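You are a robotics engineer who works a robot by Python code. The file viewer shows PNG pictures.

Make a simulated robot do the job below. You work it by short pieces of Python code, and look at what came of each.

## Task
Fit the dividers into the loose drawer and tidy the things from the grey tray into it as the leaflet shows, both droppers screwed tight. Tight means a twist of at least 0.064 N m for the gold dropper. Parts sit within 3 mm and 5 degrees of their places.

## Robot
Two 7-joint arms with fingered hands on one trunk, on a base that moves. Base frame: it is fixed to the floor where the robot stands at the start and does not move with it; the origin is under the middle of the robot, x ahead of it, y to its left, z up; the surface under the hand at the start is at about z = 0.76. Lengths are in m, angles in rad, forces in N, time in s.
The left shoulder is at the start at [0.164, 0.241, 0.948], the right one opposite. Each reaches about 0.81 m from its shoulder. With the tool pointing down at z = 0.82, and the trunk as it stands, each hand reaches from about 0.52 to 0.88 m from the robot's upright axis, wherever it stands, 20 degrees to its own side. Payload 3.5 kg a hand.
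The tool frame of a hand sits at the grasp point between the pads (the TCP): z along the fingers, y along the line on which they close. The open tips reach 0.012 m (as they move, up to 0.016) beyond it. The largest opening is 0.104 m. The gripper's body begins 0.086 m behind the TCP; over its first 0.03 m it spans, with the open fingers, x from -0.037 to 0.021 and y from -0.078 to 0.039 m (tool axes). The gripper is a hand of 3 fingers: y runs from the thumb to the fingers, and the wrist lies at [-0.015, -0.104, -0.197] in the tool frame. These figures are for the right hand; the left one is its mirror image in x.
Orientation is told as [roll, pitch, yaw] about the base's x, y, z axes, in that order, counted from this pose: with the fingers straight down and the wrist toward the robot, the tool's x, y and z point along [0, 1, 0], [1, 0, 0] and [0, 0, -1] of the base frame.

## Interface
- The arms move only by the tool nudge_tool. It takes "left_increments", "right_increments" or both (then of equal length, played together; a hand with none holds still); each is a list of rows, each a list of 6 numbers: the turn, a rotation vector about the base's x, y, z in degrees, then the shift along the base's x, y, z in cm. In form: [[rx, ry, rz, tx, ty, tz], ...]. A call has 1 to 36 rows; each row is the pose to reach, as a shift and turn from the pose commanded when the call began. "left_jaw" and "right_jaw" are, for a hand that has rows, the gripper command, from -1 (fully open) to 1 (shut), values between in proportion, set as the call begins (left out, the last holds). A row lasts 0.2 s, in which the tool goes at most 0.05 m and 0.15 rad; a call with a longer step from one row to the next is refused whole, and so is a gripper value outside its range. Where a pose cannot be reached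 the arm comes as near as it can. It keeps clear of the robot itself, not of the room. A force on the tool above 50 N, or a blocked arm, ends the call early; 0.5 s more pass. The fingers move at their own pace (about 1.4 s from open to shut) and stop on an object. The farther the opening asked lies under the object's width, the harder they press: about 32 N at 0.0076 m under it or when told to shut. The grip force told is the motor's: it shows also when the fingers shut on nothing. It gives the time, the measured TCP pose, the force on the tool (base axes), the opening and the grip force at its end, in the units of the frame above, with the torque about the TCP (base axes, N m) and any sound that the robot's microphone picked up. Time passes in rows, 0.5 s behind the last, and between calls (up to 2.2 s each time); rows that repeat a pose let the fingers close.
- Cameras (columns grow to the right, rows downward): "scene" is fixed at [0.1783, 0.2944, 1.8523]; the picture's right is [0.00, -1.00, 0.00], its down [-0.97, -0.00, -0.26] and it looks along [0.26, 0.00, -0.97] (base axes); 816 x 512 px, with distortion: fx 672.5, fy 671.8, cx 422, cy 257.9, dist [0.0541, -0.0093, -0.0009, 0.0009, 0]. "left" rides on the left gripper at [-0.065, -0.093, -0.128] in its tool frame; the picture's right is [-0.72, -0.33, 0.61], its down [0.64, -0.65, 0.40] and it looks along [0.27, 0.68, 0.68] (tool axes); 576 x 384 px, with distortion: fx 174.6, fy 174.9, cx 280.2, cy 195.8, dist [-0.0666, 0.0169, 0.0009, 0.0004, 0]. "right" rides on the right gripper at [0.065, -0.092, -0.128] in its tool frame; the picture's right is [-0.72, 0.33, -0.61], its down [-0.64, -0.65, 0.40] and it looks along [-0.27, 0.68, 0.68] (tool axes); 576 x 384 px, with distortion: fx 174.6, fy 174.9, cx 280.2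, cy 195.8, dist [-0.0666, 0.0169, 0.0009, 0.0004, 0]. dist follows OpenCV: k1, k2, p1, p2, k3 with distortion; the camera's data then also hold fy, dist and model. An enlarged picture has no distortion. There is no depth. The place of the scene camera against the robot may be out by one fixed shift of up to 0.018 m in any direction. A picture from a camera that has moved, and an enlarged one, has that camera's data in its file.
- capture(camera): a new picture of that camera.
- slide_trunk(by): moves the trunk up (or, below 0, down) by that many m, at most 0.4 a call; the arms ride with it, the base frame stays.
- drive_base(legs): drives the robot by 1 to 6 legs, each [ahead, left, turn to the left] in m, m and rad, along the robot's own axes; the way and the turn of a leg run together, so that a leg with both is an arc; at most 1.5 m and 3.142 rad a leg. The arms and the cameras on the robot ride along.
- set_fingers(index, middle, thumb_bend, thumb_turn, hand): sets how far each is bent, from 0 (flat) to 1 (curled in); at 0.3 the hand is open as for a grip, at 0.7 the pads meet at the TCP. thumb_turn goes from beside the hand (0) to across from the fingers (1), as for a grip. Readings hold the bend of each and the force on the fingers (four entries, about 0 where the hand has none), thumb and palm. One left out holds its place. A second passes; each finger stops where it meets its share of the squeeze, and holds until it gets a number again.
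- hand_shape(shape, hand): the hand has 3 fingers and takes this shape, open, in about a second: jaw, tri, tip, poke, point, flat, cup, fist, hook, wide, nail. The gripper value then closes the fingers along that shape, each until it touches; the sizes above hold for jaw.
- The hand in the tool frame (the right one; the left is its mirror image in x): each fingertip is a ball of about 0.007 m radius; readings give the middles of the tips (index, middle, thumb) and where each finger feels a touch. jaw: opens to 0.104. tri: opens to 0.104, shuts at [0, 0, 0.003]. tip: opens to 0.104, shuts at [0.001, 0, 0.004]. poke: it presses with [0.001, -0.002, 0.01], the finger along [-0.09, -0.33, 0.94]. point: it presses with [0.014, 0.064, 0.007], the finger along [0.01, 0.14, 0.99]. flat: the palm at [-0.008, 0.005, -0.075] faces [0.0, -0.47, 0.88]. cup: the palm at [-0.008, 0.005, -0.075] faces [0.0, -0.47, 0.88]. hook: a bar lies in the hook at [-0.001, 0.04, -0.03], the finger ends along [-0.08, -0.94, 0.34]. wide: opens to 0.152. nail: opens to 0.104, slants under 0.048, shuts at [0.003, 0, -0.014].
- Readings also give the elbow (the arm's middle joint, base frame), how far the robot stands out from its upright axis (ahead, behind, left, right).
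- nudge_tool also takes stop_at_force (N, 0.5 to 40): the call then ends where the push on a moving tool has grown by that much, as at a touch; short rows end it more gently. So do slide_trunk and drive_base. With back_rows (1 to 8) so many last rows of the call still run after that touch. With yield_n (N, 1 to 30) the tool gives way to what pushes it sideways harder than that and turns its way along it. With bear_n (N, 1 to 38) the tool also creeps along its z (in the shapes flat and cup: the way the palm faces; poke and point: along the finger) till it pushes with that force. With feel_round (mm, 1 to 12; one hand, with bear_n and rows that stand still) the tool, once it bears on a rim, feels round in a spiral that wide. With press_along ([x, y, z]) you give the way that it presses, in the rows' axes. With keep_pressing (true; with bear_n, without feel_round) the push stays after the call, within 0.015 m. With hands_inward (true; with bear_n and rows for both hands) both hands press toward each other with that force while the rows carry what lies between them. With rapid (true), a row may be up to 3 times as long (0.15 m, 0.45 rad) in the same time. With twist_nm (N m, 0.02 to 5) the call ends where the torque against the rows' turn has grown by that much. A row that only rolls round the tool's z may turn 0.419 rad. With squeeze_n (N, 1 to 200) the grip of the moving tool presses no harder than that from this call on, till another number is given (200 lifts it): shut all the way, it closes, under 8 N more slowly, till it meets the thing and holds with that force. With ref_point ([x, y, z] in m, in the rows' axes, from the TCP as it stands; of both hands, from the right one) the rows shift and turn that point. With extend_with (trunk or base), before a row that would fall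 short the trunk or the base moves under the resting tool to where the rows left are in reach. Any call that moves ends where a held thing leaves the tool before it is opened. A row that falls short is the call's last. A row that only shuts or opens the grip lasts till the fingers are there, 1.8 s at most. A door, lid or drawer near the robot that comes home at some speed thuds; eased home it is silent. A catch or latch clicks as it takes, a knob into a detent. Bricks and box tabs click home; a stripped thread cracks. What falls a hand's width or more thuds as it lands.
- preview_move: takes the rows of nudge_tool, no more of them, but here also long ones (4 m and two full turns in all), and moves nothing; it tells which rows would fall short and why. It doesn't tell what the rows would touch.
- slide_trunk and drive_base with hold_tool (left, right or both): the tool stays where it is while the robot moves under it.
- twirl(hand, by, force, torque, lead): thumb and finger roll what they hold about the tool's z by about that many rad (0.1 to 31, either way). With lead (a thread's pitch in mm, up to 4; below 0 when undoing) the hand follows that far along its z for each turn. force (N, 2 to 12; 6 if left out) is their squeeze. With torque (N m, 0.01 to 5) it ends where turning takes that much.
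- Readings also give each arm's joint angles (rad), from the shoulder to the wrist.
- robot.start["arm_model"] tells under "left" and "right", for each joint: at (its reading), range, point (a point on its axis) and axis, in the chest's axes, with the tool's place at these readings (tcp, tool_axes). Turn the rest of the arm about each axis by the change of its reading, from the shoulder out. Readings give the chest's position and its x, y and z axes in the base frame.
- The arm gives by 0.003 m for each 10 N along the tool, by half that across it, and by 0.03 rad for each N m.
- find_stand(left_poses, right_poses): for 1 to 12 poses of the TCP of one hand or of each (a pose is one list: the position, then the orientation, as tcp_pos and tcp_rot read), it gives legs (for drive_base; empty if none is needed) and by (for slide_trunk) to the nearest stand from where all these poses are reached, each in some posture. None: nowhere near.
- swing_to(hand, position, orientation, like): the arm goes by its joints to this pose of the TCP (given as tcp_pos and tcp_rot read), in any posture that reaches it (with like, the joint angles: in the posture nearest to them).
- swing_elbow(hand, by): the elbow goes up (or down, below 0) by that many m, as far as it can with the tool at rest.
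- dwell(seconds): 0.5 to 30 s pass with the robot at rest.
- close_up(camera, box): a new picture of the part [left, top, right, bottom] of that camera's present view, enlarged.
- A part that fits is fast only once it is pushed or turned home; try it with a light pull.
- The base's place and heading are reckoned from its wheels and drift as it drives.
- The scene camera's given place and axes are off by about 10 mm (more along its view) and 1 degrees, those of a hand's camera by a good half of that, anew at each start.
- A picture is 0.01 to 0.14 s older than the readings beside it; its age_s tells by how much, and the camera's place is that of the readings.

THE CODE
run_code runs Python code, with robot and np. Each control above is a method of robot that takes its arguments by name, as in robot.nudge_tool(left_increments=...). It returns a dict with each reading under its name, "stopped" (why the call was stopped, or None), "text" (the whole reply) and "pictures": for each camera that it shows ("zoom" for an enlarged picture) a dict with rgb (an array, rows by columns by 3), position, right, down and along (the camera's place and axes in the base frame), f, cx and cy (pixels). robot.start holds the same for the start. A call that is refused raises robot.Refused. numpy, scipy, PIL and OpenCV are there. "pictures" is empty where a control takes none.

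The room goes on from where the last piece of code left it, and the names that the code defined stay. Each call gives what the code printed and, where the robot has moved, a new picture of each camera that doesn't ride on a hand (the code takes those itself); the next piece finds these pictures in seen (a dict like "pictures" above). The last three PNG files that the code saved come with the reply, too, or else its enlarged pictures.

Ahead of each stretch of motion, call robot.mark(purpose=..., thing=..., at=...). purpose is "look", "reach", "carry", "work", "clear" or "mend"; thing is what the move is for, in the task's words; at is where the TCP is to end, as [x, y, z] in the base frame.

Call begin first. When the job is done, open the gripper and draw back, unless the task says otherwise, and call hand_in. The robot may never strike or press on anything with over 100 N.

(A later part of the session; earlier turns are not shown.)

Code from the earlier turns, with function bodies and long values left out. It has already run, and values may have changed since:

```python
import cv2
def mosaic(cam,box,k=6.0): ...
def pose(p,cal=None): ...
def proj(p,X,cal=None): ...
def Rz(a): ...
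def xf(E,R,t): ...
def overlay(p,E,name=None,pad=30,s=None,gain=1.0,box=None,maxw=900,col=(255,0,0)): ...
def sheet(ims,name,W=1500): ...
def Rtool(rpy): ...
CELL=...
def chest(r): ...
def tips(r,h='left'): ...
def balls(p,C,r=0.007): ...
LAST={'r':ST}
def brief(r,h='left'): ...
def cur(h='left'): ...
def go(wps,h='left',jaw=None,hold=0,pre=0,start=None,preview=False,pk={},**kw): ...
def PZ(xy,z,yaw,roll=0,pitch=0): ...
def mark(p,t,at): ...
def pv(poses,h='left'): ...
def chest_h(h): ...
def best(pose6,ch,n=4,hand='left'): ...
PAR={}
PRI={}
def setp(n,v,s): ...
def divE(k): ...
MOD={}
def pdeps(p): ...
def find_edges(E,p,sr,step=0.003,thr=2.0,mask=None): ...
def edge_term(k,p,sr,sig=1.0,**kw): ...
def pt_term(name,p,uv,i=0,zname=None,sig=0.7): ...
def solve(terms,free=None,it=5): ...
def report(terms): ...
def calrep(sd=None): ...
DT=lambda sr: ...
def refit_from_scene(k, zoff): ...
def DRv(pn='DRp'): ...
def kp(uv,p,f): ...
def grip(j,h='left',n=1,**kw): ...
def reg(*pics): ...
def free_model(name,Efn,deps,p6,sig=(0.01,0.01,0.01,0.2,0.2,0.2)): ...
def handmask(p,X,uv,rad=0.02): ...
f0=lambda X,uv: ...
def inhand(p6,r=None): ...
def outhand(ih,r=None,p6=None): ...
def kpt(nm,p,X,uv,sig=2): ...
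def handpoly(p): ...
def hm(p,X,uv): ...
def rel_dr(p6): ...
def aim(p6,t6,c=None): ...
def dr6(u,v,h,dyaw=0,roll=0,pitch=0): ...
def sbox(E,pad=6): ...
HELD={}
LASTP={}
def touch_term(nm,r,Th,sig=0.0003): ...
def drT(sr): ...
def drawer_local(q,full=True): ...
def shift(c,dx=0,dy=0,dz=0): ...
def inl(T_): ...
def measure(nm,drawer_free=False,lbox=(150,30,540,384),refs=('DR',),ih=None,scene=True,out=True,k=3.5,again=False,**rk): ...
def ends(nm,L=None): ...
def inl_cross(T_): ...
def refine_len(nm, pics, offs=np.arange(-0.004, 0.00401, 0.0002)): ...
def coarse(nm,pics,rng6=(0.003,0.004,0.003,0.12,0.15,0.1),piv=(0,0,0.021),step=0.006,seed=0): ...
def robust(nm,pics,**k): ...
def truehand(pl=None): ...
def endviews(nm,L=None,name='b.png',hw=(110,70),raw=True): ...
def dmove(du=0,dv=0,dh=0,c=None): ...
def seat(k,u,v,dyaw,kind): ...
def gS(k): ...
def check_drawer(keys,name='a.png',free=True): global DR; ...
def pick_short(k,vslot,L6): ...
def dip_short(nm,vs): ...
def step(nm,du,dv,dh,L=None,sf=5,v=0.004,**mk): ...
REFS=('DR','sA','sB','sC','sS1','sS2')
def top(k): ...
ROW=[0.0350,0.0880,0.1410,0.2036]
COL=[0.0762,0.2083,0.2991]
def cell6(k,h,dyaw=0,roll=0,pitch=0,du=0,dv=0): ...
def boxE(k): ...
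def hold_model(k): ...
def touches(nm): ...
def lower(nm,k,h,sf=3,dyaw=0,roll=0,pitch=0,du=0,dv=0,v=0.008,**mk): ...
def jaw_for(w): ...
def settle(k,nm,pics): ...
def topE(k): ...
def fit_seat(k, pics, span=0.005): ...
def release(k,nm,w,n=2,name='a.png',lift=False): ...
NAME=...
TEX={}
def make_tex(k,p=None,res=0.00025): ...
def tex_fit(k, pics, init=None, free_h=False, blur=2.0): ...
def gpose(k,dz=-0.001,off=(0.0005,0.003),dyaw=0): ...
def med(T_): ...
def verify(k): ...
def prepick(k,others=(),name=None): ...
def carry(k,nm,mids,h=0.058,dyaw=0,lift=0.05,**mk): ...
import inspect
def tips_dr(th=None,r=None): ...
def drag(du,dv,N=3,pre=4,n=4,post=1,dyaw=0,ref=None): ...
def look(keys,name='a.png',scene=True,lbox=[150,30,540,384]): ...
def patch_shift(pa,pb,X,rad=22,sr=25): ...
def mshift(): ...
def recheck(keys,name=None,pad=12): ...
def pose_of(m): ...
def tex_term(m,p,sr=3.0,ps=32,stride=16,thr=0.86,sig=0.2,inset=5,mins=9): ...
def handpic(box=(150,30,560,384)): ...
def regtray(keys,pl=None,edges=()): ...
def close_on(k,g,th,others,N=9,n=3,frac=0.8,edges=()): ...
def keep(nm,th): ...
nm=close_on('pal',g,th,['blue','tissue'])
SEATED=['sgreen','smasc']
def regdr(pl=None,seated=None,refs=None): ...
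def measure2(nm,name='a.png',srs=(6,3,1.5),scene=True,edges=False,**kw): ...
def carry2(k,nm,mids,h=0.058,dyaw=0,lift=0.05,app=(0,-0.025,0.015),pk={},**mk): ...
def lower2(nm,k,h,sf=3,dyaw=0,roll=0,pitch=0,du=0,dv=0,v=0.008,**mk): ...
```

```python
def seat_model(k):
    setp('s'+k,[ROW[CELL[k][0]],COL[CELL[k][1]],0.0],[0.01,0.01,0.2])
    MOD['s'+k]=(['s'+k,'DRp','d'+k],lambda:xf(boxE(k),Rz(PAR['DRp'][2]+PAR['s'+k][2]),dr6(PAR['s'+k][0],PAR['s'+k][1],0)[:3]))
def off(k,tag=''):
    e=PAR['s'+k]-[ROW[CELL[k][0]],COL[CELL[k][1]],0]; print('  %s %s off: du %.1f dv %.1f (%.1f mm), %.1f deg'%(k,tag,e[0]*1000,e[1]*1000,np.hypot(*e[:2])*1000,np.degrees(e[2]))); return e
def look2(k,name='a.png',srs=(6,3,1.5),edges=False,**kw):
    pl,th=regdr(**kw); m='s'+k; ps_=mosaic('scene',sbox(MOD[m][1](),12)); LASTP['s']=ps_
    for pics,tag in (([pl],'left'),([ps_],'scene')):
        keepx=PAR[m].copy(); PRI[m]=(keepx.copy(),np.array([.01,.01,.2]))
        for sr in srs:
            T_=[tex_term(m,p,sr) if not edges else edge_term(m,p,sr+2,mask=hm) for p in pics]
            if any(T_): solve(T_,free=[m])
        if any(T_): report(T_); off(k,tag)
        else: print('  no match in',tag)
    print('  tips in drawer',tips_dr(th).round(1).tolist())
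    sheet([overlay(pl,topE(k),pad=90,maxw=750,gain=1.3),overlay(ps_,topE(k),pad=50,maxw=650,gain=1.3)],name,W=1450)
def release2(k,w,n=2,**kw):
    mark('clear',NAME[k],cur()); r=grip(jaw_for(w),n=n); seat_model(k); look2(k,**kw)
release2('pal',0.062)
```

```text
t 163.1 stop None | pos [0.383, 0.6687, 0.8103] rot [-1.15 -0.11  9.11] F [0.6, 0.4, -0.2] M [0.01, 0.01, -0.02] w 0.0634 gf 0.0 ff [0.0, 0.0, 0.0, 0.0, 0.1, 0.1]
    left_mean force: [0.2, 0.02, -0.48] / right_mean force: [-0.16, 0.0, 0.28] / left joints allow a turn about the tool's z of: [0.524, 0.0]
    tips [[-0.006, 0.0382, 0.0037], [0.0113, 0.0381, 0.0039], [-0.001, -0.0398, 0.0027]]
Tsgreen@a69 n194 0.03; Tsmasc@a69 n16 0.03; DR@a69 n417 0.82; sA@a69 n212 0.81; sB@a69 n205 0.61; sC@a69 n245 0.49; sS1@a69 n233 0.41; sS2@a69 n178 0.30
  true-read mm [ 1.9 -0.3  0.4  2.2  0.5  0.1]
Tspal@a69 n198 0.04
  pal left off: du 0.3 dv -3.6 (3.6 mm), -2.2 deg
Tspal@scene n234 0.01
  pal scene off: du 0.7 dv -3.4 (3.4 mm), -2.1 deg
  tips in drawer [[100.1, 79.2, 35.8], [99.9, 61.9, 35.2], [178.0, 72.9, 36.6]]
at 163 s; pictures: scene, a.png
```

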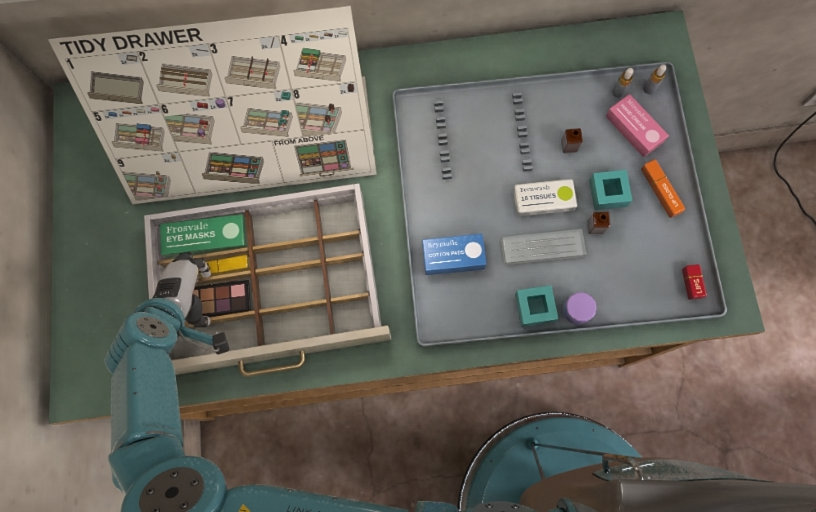

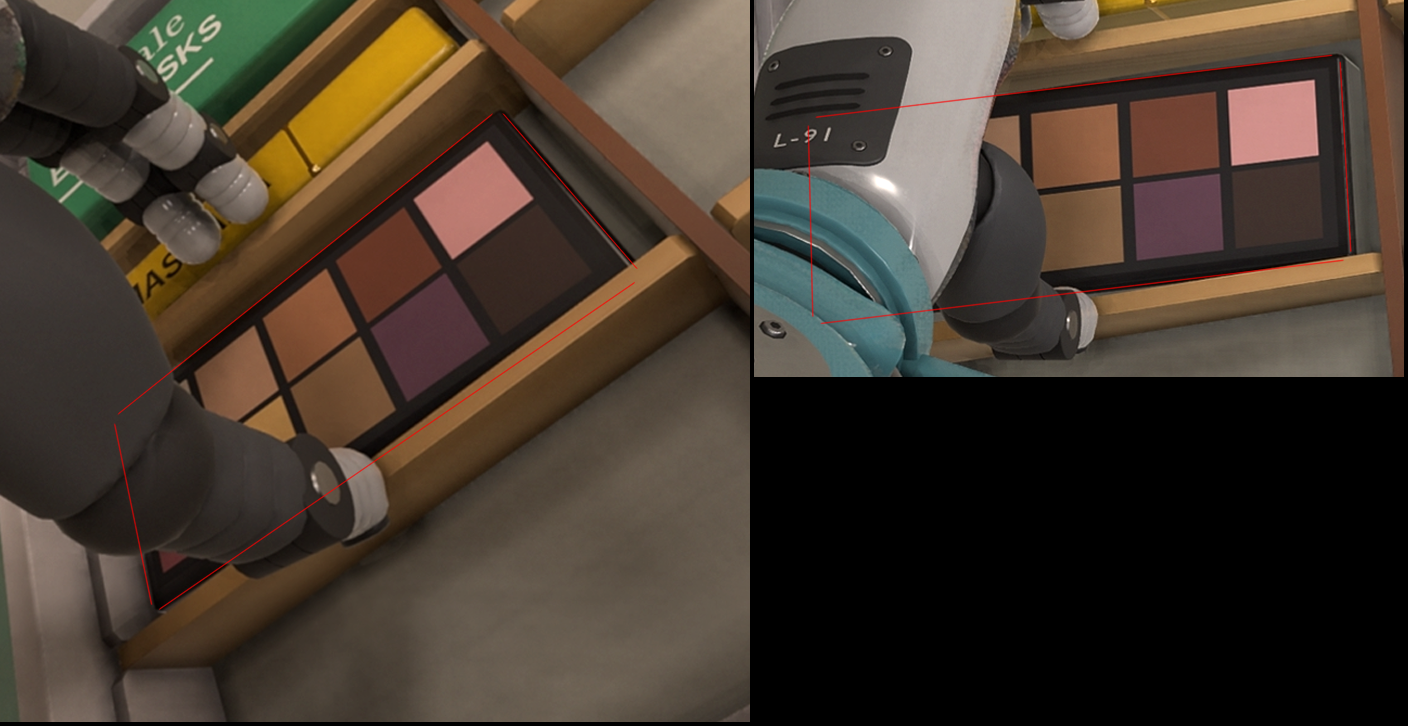

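```python
print('green held', HELD['fgreen'][0]*1000, 'masc', HELD['fmasc'][0]*1000)
t=tips_dr(); f=t[:2].mean(0); d=(np.array([123.0,72.5,18+8.7])-f)/1000; print(d)
mark('mend',NAME['pal'],dmove(*d)); c0=cur()
r=go([dmove(0.002,0,0.002),dmove(d[0]*0.9,d[1],0.002),dmove(*d)],pk=dict(v=0.01,blend=0.004,vend=0.003))
ref_s=mosaic('scene',[150,250,265,330])
r=drag(-0.0005,0.0052,N=5,pre=4,n=4,post=1)
look2('pal',srs=(5,2,1.5))
```

```text
green held [ 1.0822 -1.666  34.248 ] masc [-1.7873 -2.9631 20.0731]
[ 0.023   0.002  -0.0088]
4 rows t 164.4 stop None | pos [0.3628, 0.6628, 0.7995] rot [-1.15 -0.11  9.11] F [0.2, 0.3, -0.1] M [-0.03, 0.01, 0.02] w 0.0633 gf 0.0 ff [0.1, 0.0, 0.1, 0.0, 0.0, 0.1]
    left joints allow a turn about the tool's z of: [0.698, 0.0]
    off target mm [ 2.1  0.  -2. ] deg [0. 0. 0.] q [0.339, 1.527, -1.028, 1.176, 2.731, -0.297, -1.07]
t 166.5 stop None | pos [0.3651, 0.6597, 0.7984] rot [-0.86 -0.46  9.28] F [-1.3, 2.1, 6.3] M [0.1, -0.22, 0.06] w 0.0628 gf 0.0 ff [0.0, 5.5, 0.1, 0.1, 0.0, 0.1]
    left_touch: [-, [0.0121, 0.0382, 0.011], -] / left joints allow a turn about the tool's z of: [0.698, 0.0]
   tips [[-0.006, 0.0382, 0.0037], [0.0113, 0.0381, 0.0039], [0.0, -0.0394, 0.0033]]
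Tsgreen@a70 n210 0.02; Tsmasc@a70 n16 0.04; DR@a70 n497 0.85; sA@a70 n230 0.65; sB@a70 n193 0.80; sC@a70 n223 0.46; sS1@a70 n183 0.39; sS2@a70 n190 0.17
  true-read mm [ 0.6 -0.7  0.5  2.4 -3.2  1.3]
Tspal@a70 n126 0.03
  pal left off: du 0.1 dv -3.3 (3.3 mm), -2.3 deg
Tspal@scene n184 0.01
  pal scene off: du 0.6 dv -3.2 (3.2 mm), -2.1 deg
  tips in drawer [[120.6, 84.9, 24.3], [120.4, 67.6, 23.9], [198.1, 78.0, 23.8]]
at 167 s; pictures: scene, a.png
```

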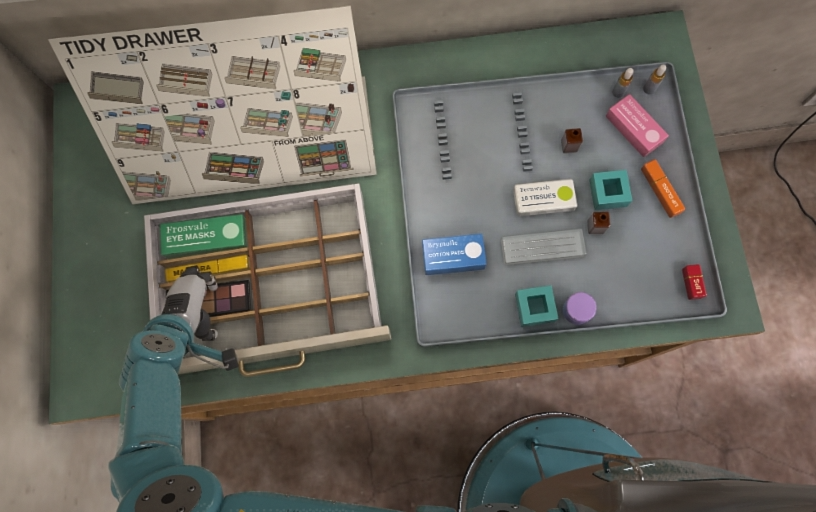

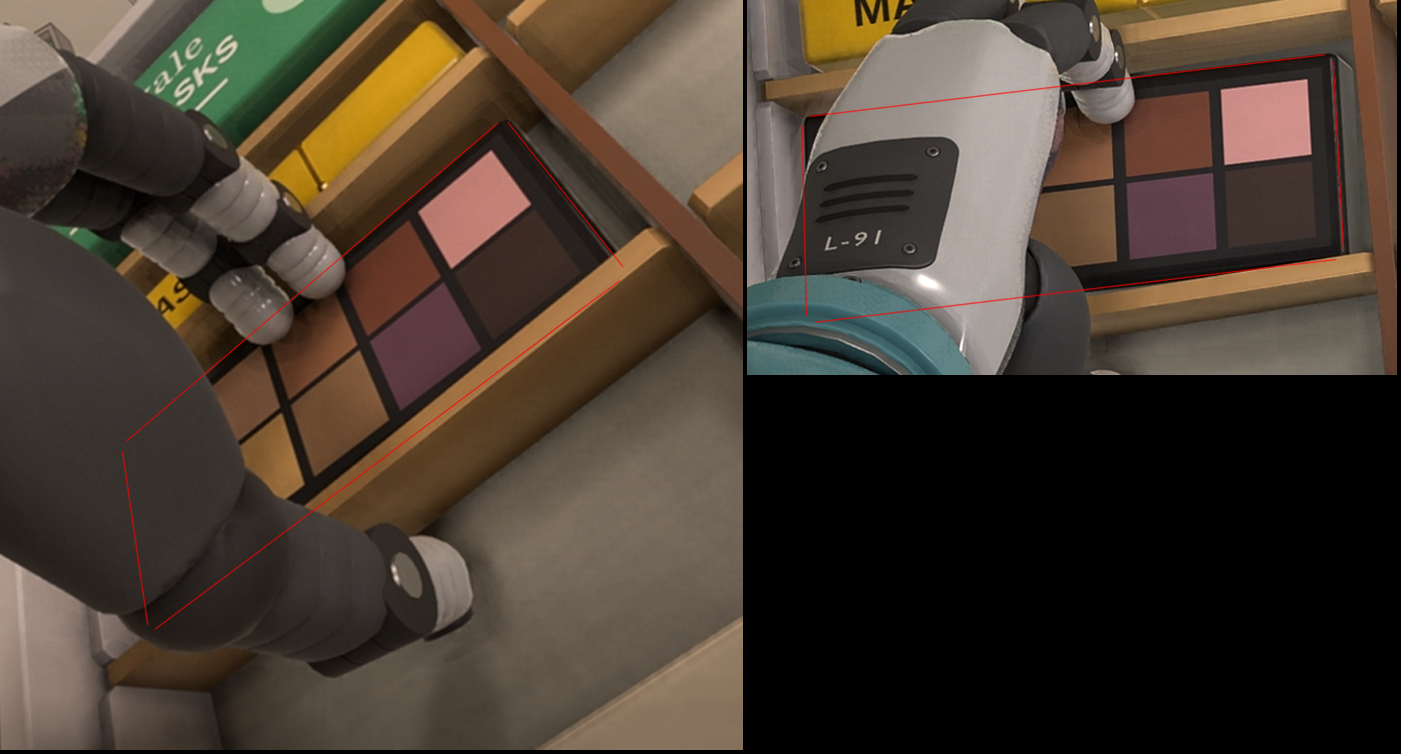

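```python
r=drag(-0.0003,0.0034,N=4.5,pre=0,n=3,post=1)
look2('pal',srs=(5,2,1.5))
```

```text
t 167.5 stop None | pos [0.3652, 0.6552, 0.7985] rot [-0.97 -0.46  9.28] F [-0.7, 1.3, 4.0] M [0.09, -0.15, 0.08] w 0.0636 gf 0.1 ff [0.1, 5.0, 0.0, 0.1, 0.1, 0.0]
    left_touch: [-, [0.0125, 0.0387, 0.0108], -] / left joints allow a turn about the tool's z of: [0.698, 0.0]
   tips [[-0.006, 0.0382, 0.0037], [0.0111, 0.0391, 0.004], [0.0, -0.0394, 0.0033]]
Tsgreen@a71 n190 0.02; Tsmasc@a71 n10 0.07; DR@a71 n517 0.90; sA@a71 n231 0.62; sB@a71 n194 1.27; sC@a71 n227 0.42; sS1@a71 n148 0.64; sS2@a71 n191 0.18
  true-read mm [ 1.1  0.2  0.9  3.6 -2.4  1.8]
Tspal@a71 n126 0.04
  pal left off: du -0.5 dv -1.6 (1.6 mm), -2.4 deg
Tspal@scene n178 0.01
  pal scene off: du 0.0 dv -1.5 (1.5 mm), -2.2 deg
  tips in drawer [[120.5, 88.5, 24.7], [119.4, 71.5, 24.2], [198.1, 81.7, 24.2]]
at 168 s; pictures: scene, a.png
```

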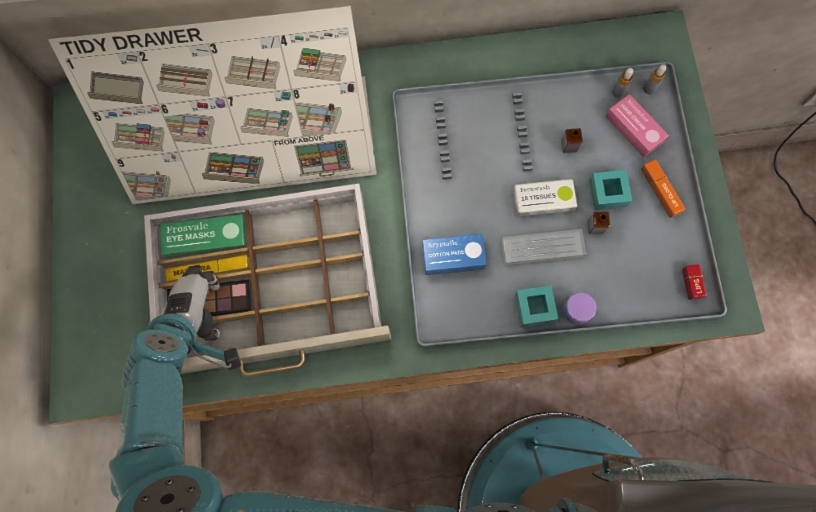

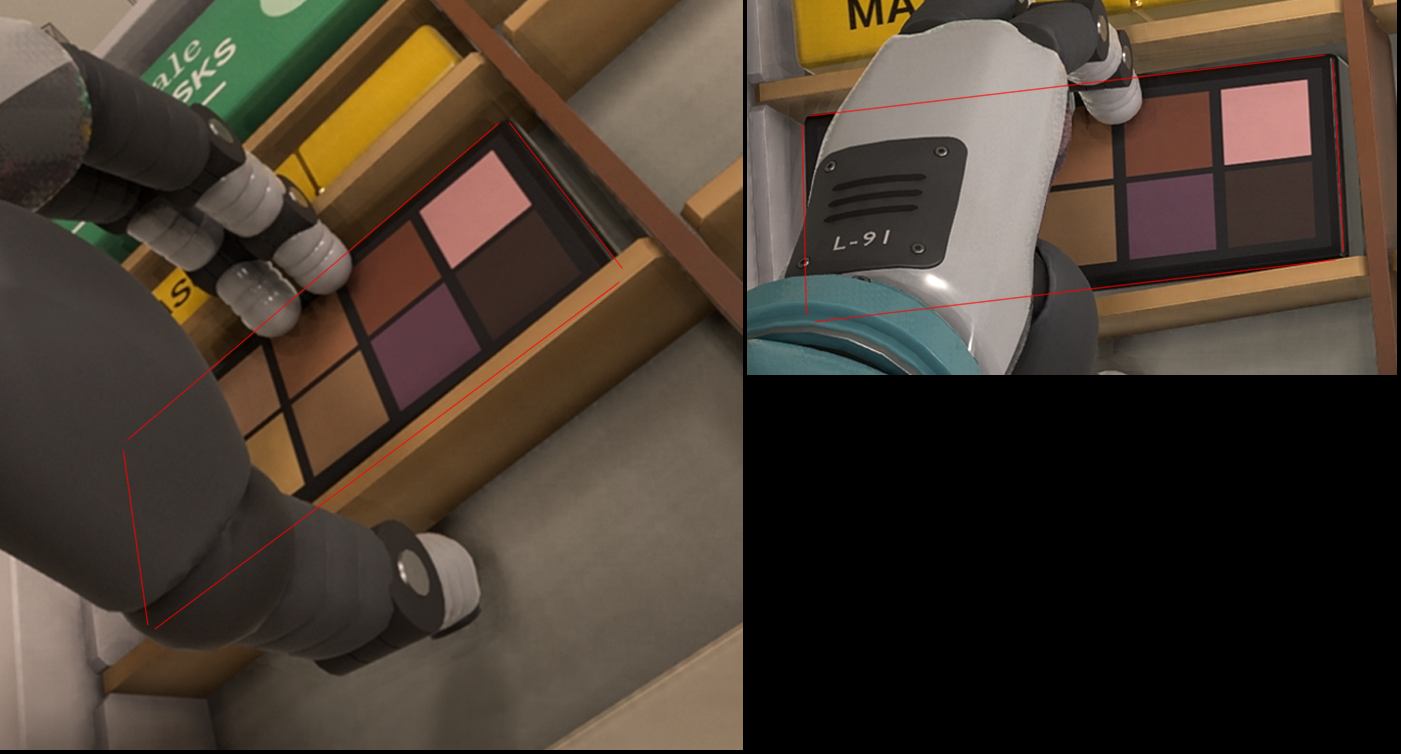

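```python
SEATED.append('spal')
print([ (j['range']) for j in robot.start['arm_model']['left']['joints']] if 'joints' in robot.start['arm_model']['left'] else robot.start['arm_model']['left'])
q=PAR['pclear']; c0=cur()
for dy in (-90,90):
    yaw=q[2]+np.radians(dy); pick=PZ(q[:2],0.79,yaw); pl_=dr6(ROW[3],COL[0],0.055,np.radians(dy))
    print(dy,'pick',best(pick,chest_h(0.26)),'\n place',best(pl_,chest_h(0.26)))
    wps=[shift(c0,dz=0.07),PZ((0.42,0.42),0.88,(c0[5]+yaw)/2),shift(pick,dz=0.06),pick,shift(pick,dz=0.09),PZ((0.40,0.42),0.88,yaw),shift(pl_,dz=0.04),pl_]
    print(pv(wps))
```

```text
{'at': [2.33385, 1.36607, -0.79133, 2.13646, 1.7921, -2.0101, 0.79622], 'range': [[-1.15192, 2.96706], [-0.40143, 2.56563], [-2.56563, 2.56563], [0.03491, 2.51327], [-2.86234, 2.86234], [-2.00713, 2.00713], [-3.00197, 3.00197]], 'point': [[0.02, 0.1735, 0.0], [0.02, 0.2405, 0.0], [0.0333, 0.3291, 0.0127], [0.0648, 0.5317, 0.0708], [0.063, 0.4956, 0.1571], [0.0508, 0.3731, 0.301], [0.0989, 0.3731, 0.2743]], 'axis': [[0.0, -1.0, 0.0], [-0.6912, 0.0, 0.7227], [-0.1469, -0.9791, -0.1405], [0.989, -0.1429, -0.0384], [0.064, 0.6469, -0.7599], [-0.3473, -0.6994, -0.6247], [-0.874, -0.0001, 0.486]], 'slides': [False, False, False, False, False, False, False], 'tcp': [0.2263, 0.358, 0.163], 'tool_axes': [[-0.0002, 1.0, 0.0], [0.9141, 0.0001, 0.4055], [0.4055, 0.0001, -0.9141]]}
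-90 pick (np.float64(0.8581309977702332), array([ 1.2815,  0.6369, -1.7075,  1.4058,  1.863 , -0.6829, -0.97  ])) 
 place (np.float64(-0.22856900094376464), array([ 1.0759,  1.2192, -1.649 ,  0.413 ,  2.5892, -1.584 , -2.4217]))
left hand would fall short: row 7, 8 (row 7: the arm is stretched; short by 0.016 m and 0.0 rad; the last pose is in reach with the trunk moved by -0.1 m; with extend_with the robot looks for a place from which the rows are in reach) 
90 pick (np.float64(0.1654844188178628), array([ 1.3552,  0.0571, -1.8707,  1.0973,  1.2012, -1.761 ,  2.8365])) 
 place (np.float64(0.7078997588376945), array([ 1.3324,  1.5227, -1.8577,  1.6025,  0.8598, -1.2162,  2.1734]))
every row is in reach
at 168 s; pictures: scene
```

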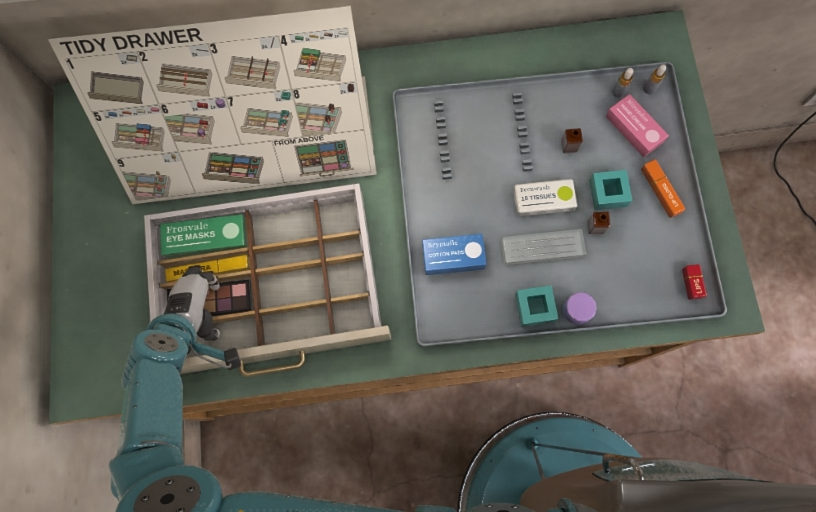

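```python
p=recheck(['clear','blue','tissue','bot2'])
q=PAR['pclear']; c0=cur(); yaw=q[2]+np.pi/2; hov=PZ(q[:2],top('clear')+0.04,yaw)
wps=[(shift(c0,dz=0.012),0.01),shift(c0,dz=0.07),PZ((0.42,0.40),0.885,np.radians(55)),PZ(q[:2]+[-0.005,0.03],0.87,yaw-0.05),hov]
rr=go(wps,preview=True,pk=dict(blend=0.03))
if 'every row' in rr['text']:
    mark('reach',NAME['clear'],PZ(q[:2],top('clear')-0.008,yaw))
    r=go(wps,pk=dict(blend=0.03))
    r=robot.hand_shape(shape='wide',hand='left'); brief(r); print(r['left_fingertips'],r['left_bend'])
    pl,th=regtray(['blue','tissue'],edges=['teal2'])
    overlay(pl,sum([MOD[k][1]() for k in ('clear','blue','tissue','teal2','bot2')],[])+balls(pl,tips(LAST['r'])),'a.png',maxw=1300,gain=1.3)
```

```text
clear@scene n173 0.97; blue@scene n137 0.22; tissue@scene n144 0.57; bot2@scene n71 0.36
   clear moved [ 0.  -0.6] -0.02 [0.4835 0.1205 0.1133]
   blue moved [-0.1  0. ] -0.03 [0.4656 0.2694 0.1181]
   tissue moved [0. 0.] 0.04 [0.5686 0.1169 0.116 ]
   bot2 moved [0.1 0.6] 1.85 [0.5219 0.0318 0.1012]
20 rows: every row is in reach

20 rows t 173.0 stop None | pos [0.4822, 0.1183, 0.8186] rot [-0.17  0.63 96.54] F [0.2, 1.0, 0.7] M [0.04, 0.0, 0.03] w 0.0634 gf 0.0 ff [0.0, 0.0, 0.0, 0.1, 0.0, 0.1]
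    left joints allow a turn about the tool's z of: [2.793, -0.349]
    off target mm [-1.3 -2.2 -5.2] deg [-0.17  0.63  0.05] q [1.295, 0.11, -1.658, 1.183, 1.042, -1.913, 2.81]
t 173.9 stop None | pos [0.4821, 0.1184, 0.8186] rot [-0.29  0.69 96.43] F [-0.1, 0.0, 0.5] M [0.01, 0.01, 0.0] w 0.1507 gf 0.1 ff [0.0, 0.0, 0.0, 0.0, 0.0, 0.0]
[[-0.0061, 0.0815, -0.0144], [0.0114, 0.0784, -0.0113], [0.0007, -0.0832, -0.0139]] [0.15, 0.19, 0.0, 1.0]
Tblue@a72 n230 0.03; Ttissue@a72 n318 0.03; teal2@a72 n31 0.46
  true-read mm [-0.4  1.3  0.5  0.8 -1.2  1.3]
at 174 s; pictures: scene, a.png
```

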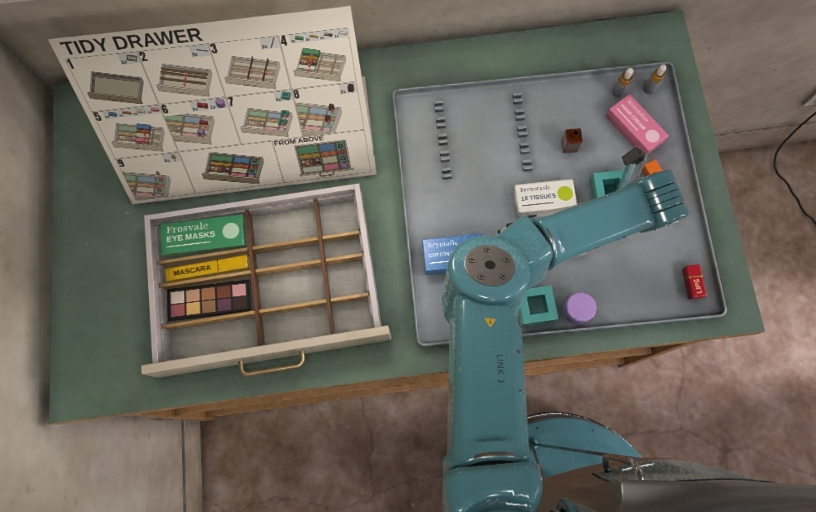

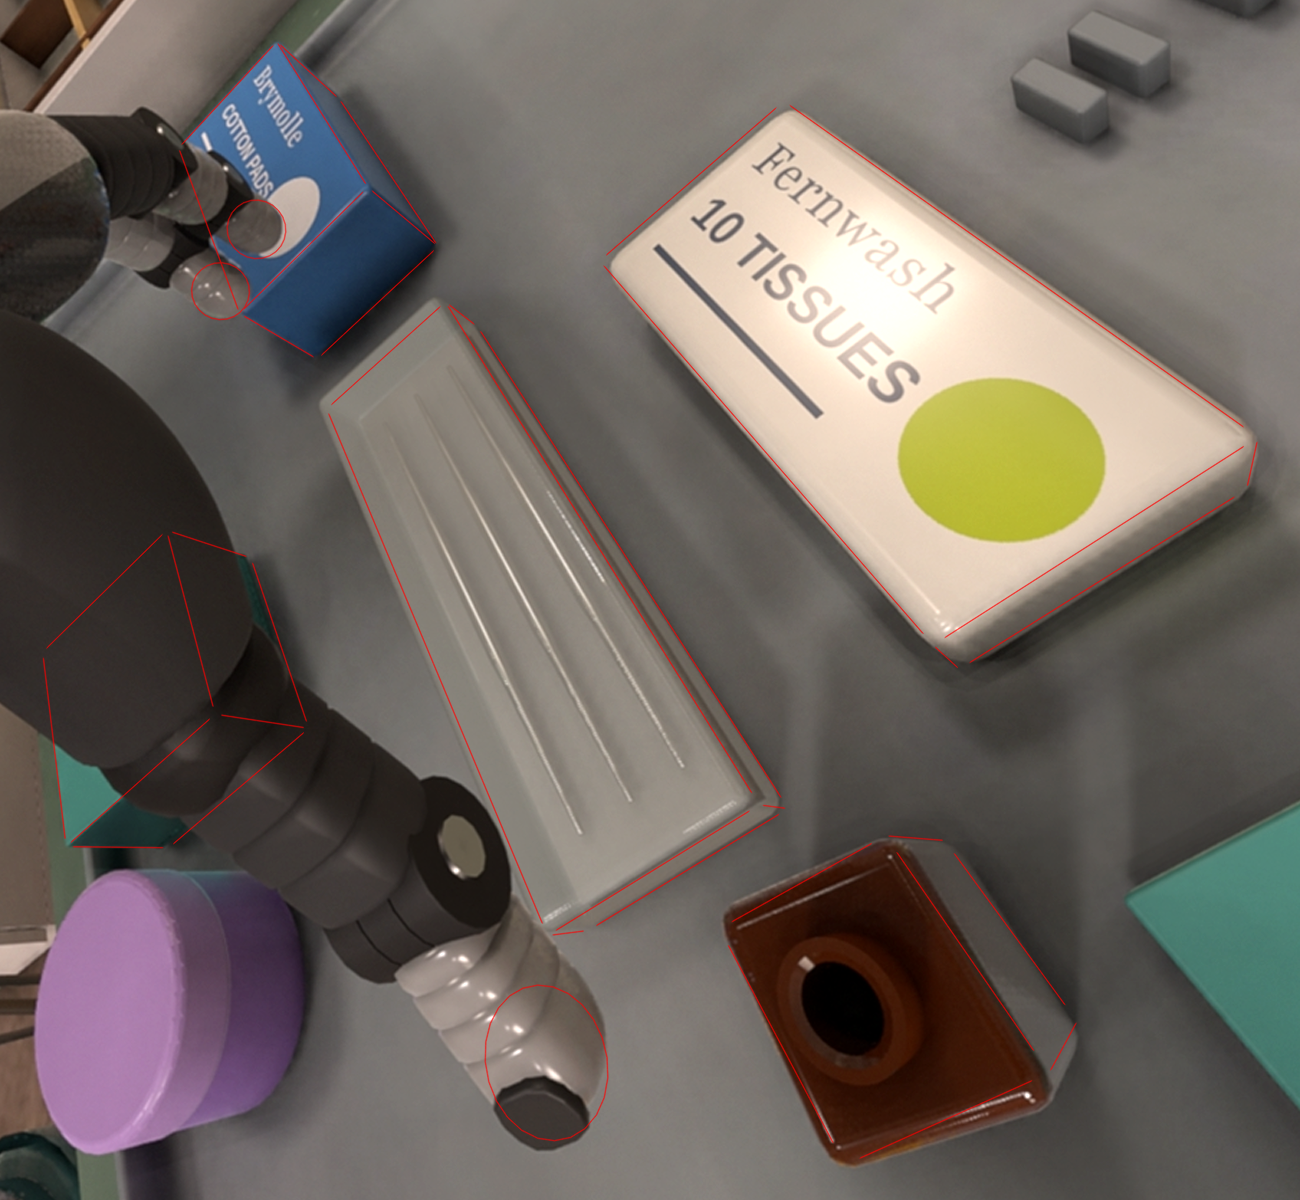

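```python
def gpose2(k,z,dyaw=0,tx=0.0003,ty=-0.003):
    q=PAR['p'+k]; yaw=q[2]+dyaw; T=Rtool([0,0,yaw]); return PZ(q[:2]-(T@[tx,ty,0])[:2],z,yaw)
g=gpose2('clear',0.776,np.pi/2,0.0005,-0.002); print(g,th)
r=go([shift(g,dz=0.022),g],start=th,jaw=-0.89,pk=dict(v=0.012,vend=0.003,acc=0.005,blend=0.005),stop_at_force=5)
print(r['left_fingertips'],r['left_bend'])
pl,th=regtray(['blue','tissue'],edges=['teal2']); print('true - wanted',((th-g)*1000).round(1))
overlay(pl,MOD['clear'][1]()+balls(pl,tips(LAST['r'])),'a.png',pad=100,maxw=900,gain=1.3)
```

```text
[0.4838 0.1226 0.776  0.     0.     1.6841] [ 0.4817  0.1197  0.8191 -0.0042  0.0108  1.6843]
5 rows t 176.0 stop None | pos [0.485, 0.1233, 0.7767] rot [ 0.23  0.17 96.43] F [0.1, 0.0, 0.2] M [-0.01, 0.01, 0.02] w 0.1435 gf 0.1 ff [0.0, 0.0, 0.0, 0.1, 0.1, 0.1]
    left joints allow a turn about the tool's z of: [4.363, -0.698]
    off target mm [1.2 0.7 0.7] deg [ 0.23  0.17 -0.06] q [1.229, 0.061, -1.686, 1.031, 0.99, -1.824, 2.751]
[[-0.0051, 0.0786, -0.0115], [0.0108, 0.0795, -0.009], [0.0004, -0.0808, -0.0109]] [0.18, 0.19, 0.0, 1.0]
Tblue@a73 n182 0.04; Ttissue@a73 n326 0.02; teal2@a73 n46 0.44
  true-read mm [-0.9  1.3  1.7  1.4 -2.2  1.7]
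true - wanted [0.3 2.  2.4 5.4 0.8 0.6]
at 176 s; pictures: scene, a.png
```

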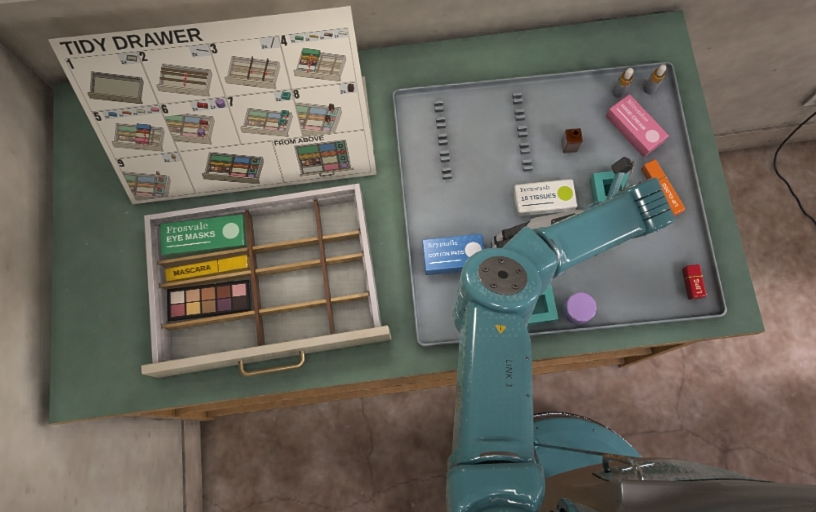

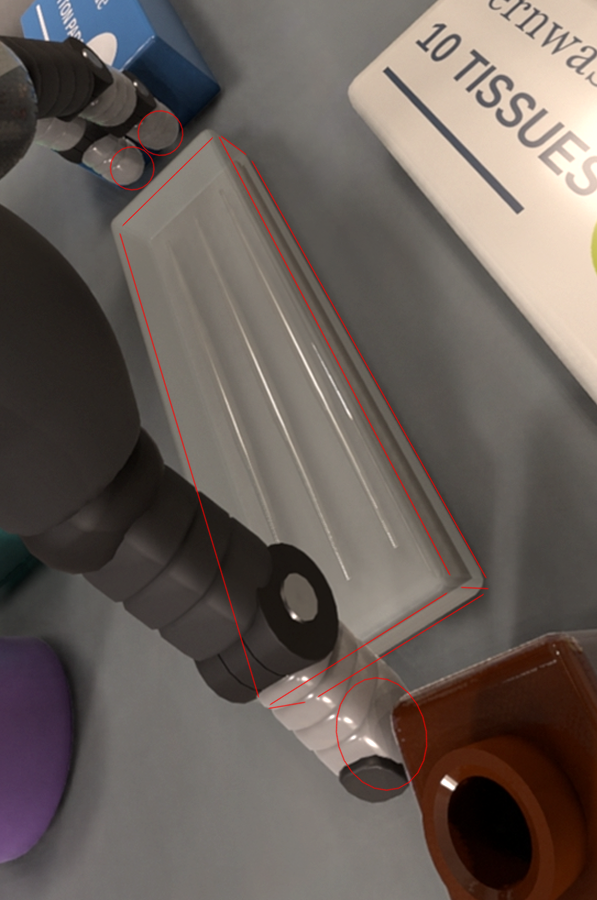

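```python
print(PAR['dclear'],PRI['dclear'])
PRI['dclear']=(PAR['dclear'].copy(),np.array([.003,.003,.003])); PRI['pclear']=(PAR['pclear'].copy(),np.array([.003,.003,.03]))
for sr in (7,5,3): T_=[edge_term('clear',pl,sr,mask=hm,thr=1.2),edge_term('clear',p,sr,thr=1.2)]; solve(T_,free=['dclear','pclear'])
report(T_); print(PAR['dclear'],PAR['pclear'])
sheet([overlay(pl,MOD['clear'][1](),pad=40,maxw=700,gain=1.5),overlay(p,MOD['clear'][1](),pad=30,maxw=800,gain=1.3)],'a.png',W=1500)
```

```text
[0.0448 0.1324 0.0158] (array([0.0449, 0.133 , 0.0205]), array([0.003, 0.003, 0.003]))
clear@a73 n109 1.08; clear@scene n173 0.25
[0.0452 0.1314 0.017 ] [0.4832 0.1205 0.1182]
at 176 s; pictures: a.png
```

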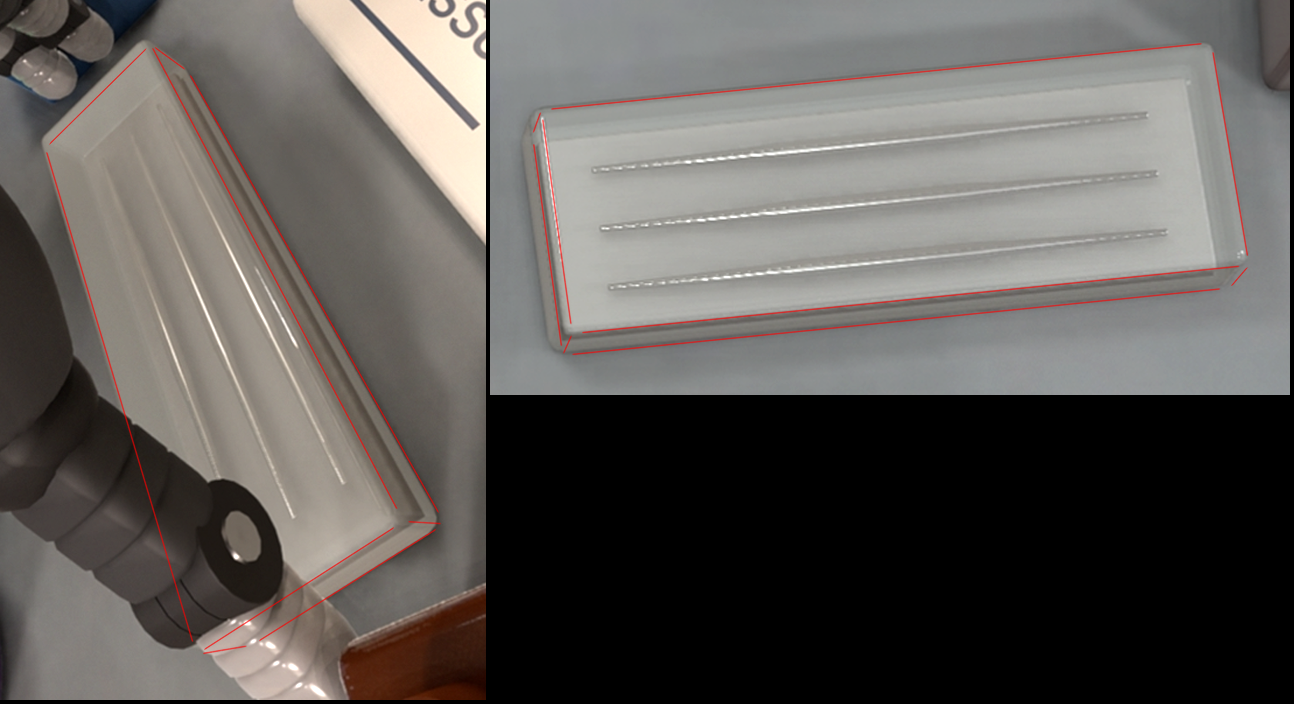

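```python
def rect(p,R,o,W,L,H,res=0.0001,m=0.006):
    ny,nx=int((W+2*m)/res)|1,int((L+2*m)/res)|1; gy,gx=np.mgrid[:ny,:nx]
    X=np.c_[-(gy.ravel()-(ny-1)/2)*res,-(gx.ravel()-(nx-1)/2)*res,np.full(gx.size,H)]@R.T+o
    uv=proj(p,X).astype(np.float32).reshape(ny,nx,2); return cv2.remap(p['rgb'],uv[...,0],uv[...,1],cv2.INTER_CUBIC)
q=PAR['pclear']; R=Rz(q[2]); o=np.r_[q[:2],PAR['zt'][0]]
ims=[]
for pp in (p,pl):
    im=rect(pp,R,o,0.0452,0.1335,0.004).astype(np.float32); im=np.clip((im-np.percentile(im,5))*255/(np.percentile(im,99.5)-np.percentile(im,5)),0,255).astype(np.uint8).copy()
    ny,nx=im.shape[:2]
    for x in range(-70,71,10): cv2.line(im,(nx//2+x*10,0),(nx//2+x*10,12),(255,0,0),1); cv2.putText(im,str(x),(nx//2+x*10-10,26),0,0.45,(255,0,0),1)
    cv2.line(im,(0,ny//2),(30,ny//2),(255,0,0),1); cv2.line(im,(nx-30,ny//2),(nx,ny//2),(255,0,0),1); ims.append(im)
from PIL import Image
Image.fromarray(np.vstack(ims)).save('a.png'); print(ims[0].shape, pose(p)[1],pose(pl)[1])
```

```text
(573, 1455, 3) [0.1746 0.3044 1.8573] [0.5615 0.038  0.9044]
at 176 s; pictures: a.png
```

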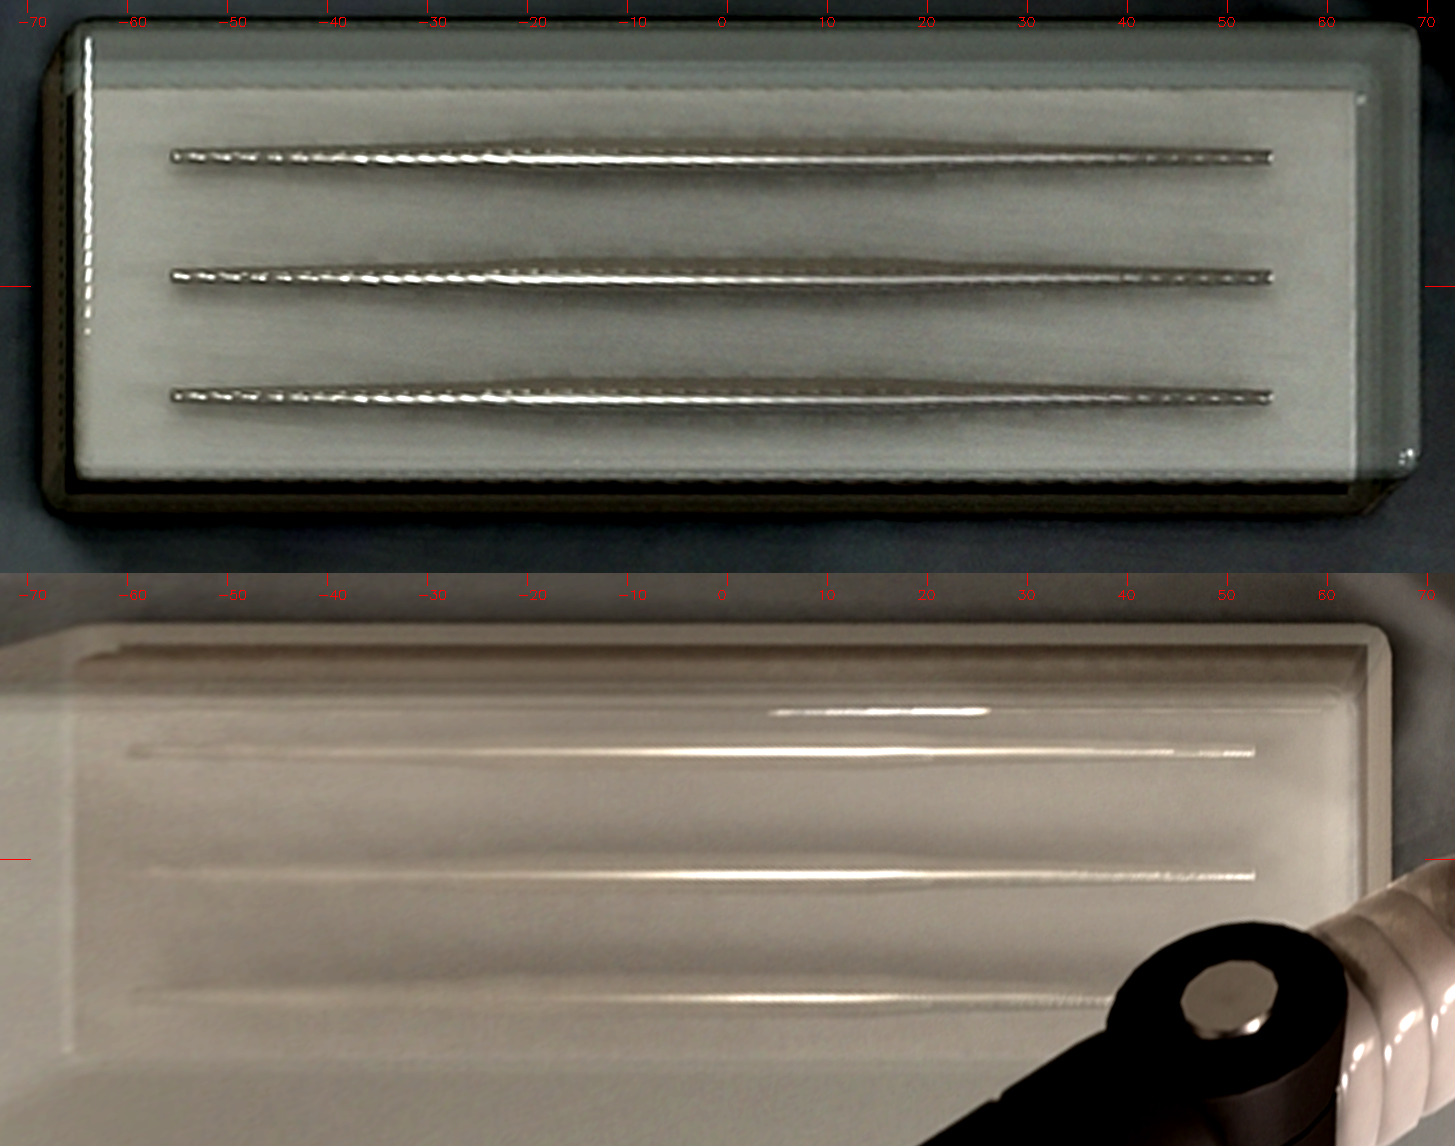

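```python
PAR['pclear'][:2]+=Rz(PAR['pclear'][2])[:2,:2]@[0.00006,0.00119]; PAR['dclear'][:]=[0.0452,0.1335,0.017]
q=PAR['pclear']; TEXH={'clear':0.0072}
TEX['clear']=rect(p,Rz(q[2]),np.r_[q[:2],PAR['zt'][0]],0.034,0.118,0.0072,res=0.00025,m=0)
src=inspect.getsource(tex_term).replace("H=PAR['d'+k][2]","H=TEXH.get(k,PAR['d'+k][2])"); SRC={'tex_term':src}; exec(src)
g=gpose2('clear',0.7755,np.pi/2,0.0005,-0.002)
r=go([np.r_[g[:3],th[3:]]],start=th,pk=dict(v=0.003),stop_at_force=5)
r=grip(1.0,n=4,squeeze_n=9)
pl,th=regtray(['blue','tissue'],edges=['teal2']); print('true - wanted',((th-g)*1000).round(1))
nm=hold_model('clear'); touches(nm)
overlay(pl,MOD['clear'][1]()+balls(pl,tips(LAST['r'])),'a.png',pad=100,maxw=900,gain=1.3)
```

```text
2 rows t 176.7 stop None | pos [0.4848, 0.1211, 0.7747] rot [ 0.23  0.23 96.43] F [-0.3, 0.2, 0.2] M [0.01, 0.03, 0.02] w 0.1435 gf 0.1 ff [0.1, 0.0, 0.1, 0.0, 0.0, 0.0]
    left joints allow a turn about the tool's z of: [4.363, -0.698]
    off target mm [ 1.5 -2.6 -0.8] deg [-0.08  0.19 -0.1 ] q [1.223, 0.052, -1.686, 1.019, 0.986, -1.817, 2.749]
t 178.6 stop None | pos [0.4849, 0.1211, 0.7751] rot [ 0.23  0.23 96.43] F [1.3, 0.2, 2.6] M [0.07, 0.01, 0.04] w 0.1327 gf 8.4 ff [5.3, 3.3, 0.1, 0.0, 7.9, 0.0]
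    left_mean force: [0.15, -0.1, 1.37] / left_touch: [[-0.0075, 0.0663, -0.0099], [0.0108, 0.0675, -0.0044], [0.0008, -0.0678, -0.01]] / right_mean force: [0.09, 0.04, 0.07] / left joints allow a turn about the tool's z of: [4.363, -0.698]
    tips [[-0.006, 0.0741, -0.0062], [0.0103, 0.0732, -0.0042], [0.0002, -0.0746, -0.0067]]
Tblue@a74 n222 0.04; Ttissue@a74 n326 0.02; teal2@a74 n45 0.35
  true-read mm [-1.1  1.9  0.6  0.3 -2.3  1.7]
true - wanted [ 0.5 -0.7  0.2  4.3  1.7 -4.3]
  tips in thing [[7.2, 75.3, 13.7], [-9.1, 74.5, 11.8], [0.4, -73.3, 14.5]] touch [[8.7, 67.5, 17.4], [-9.6, 68.8, 12.0], [-0.1, -66.5, 17.8]]
  tips in drawer [[125.1, 553.2, 10.3], [141.4, 553.1, 8.4], [140.4, 701.2, 11.1]]
at 179 s; pictures: scene, a.png
```

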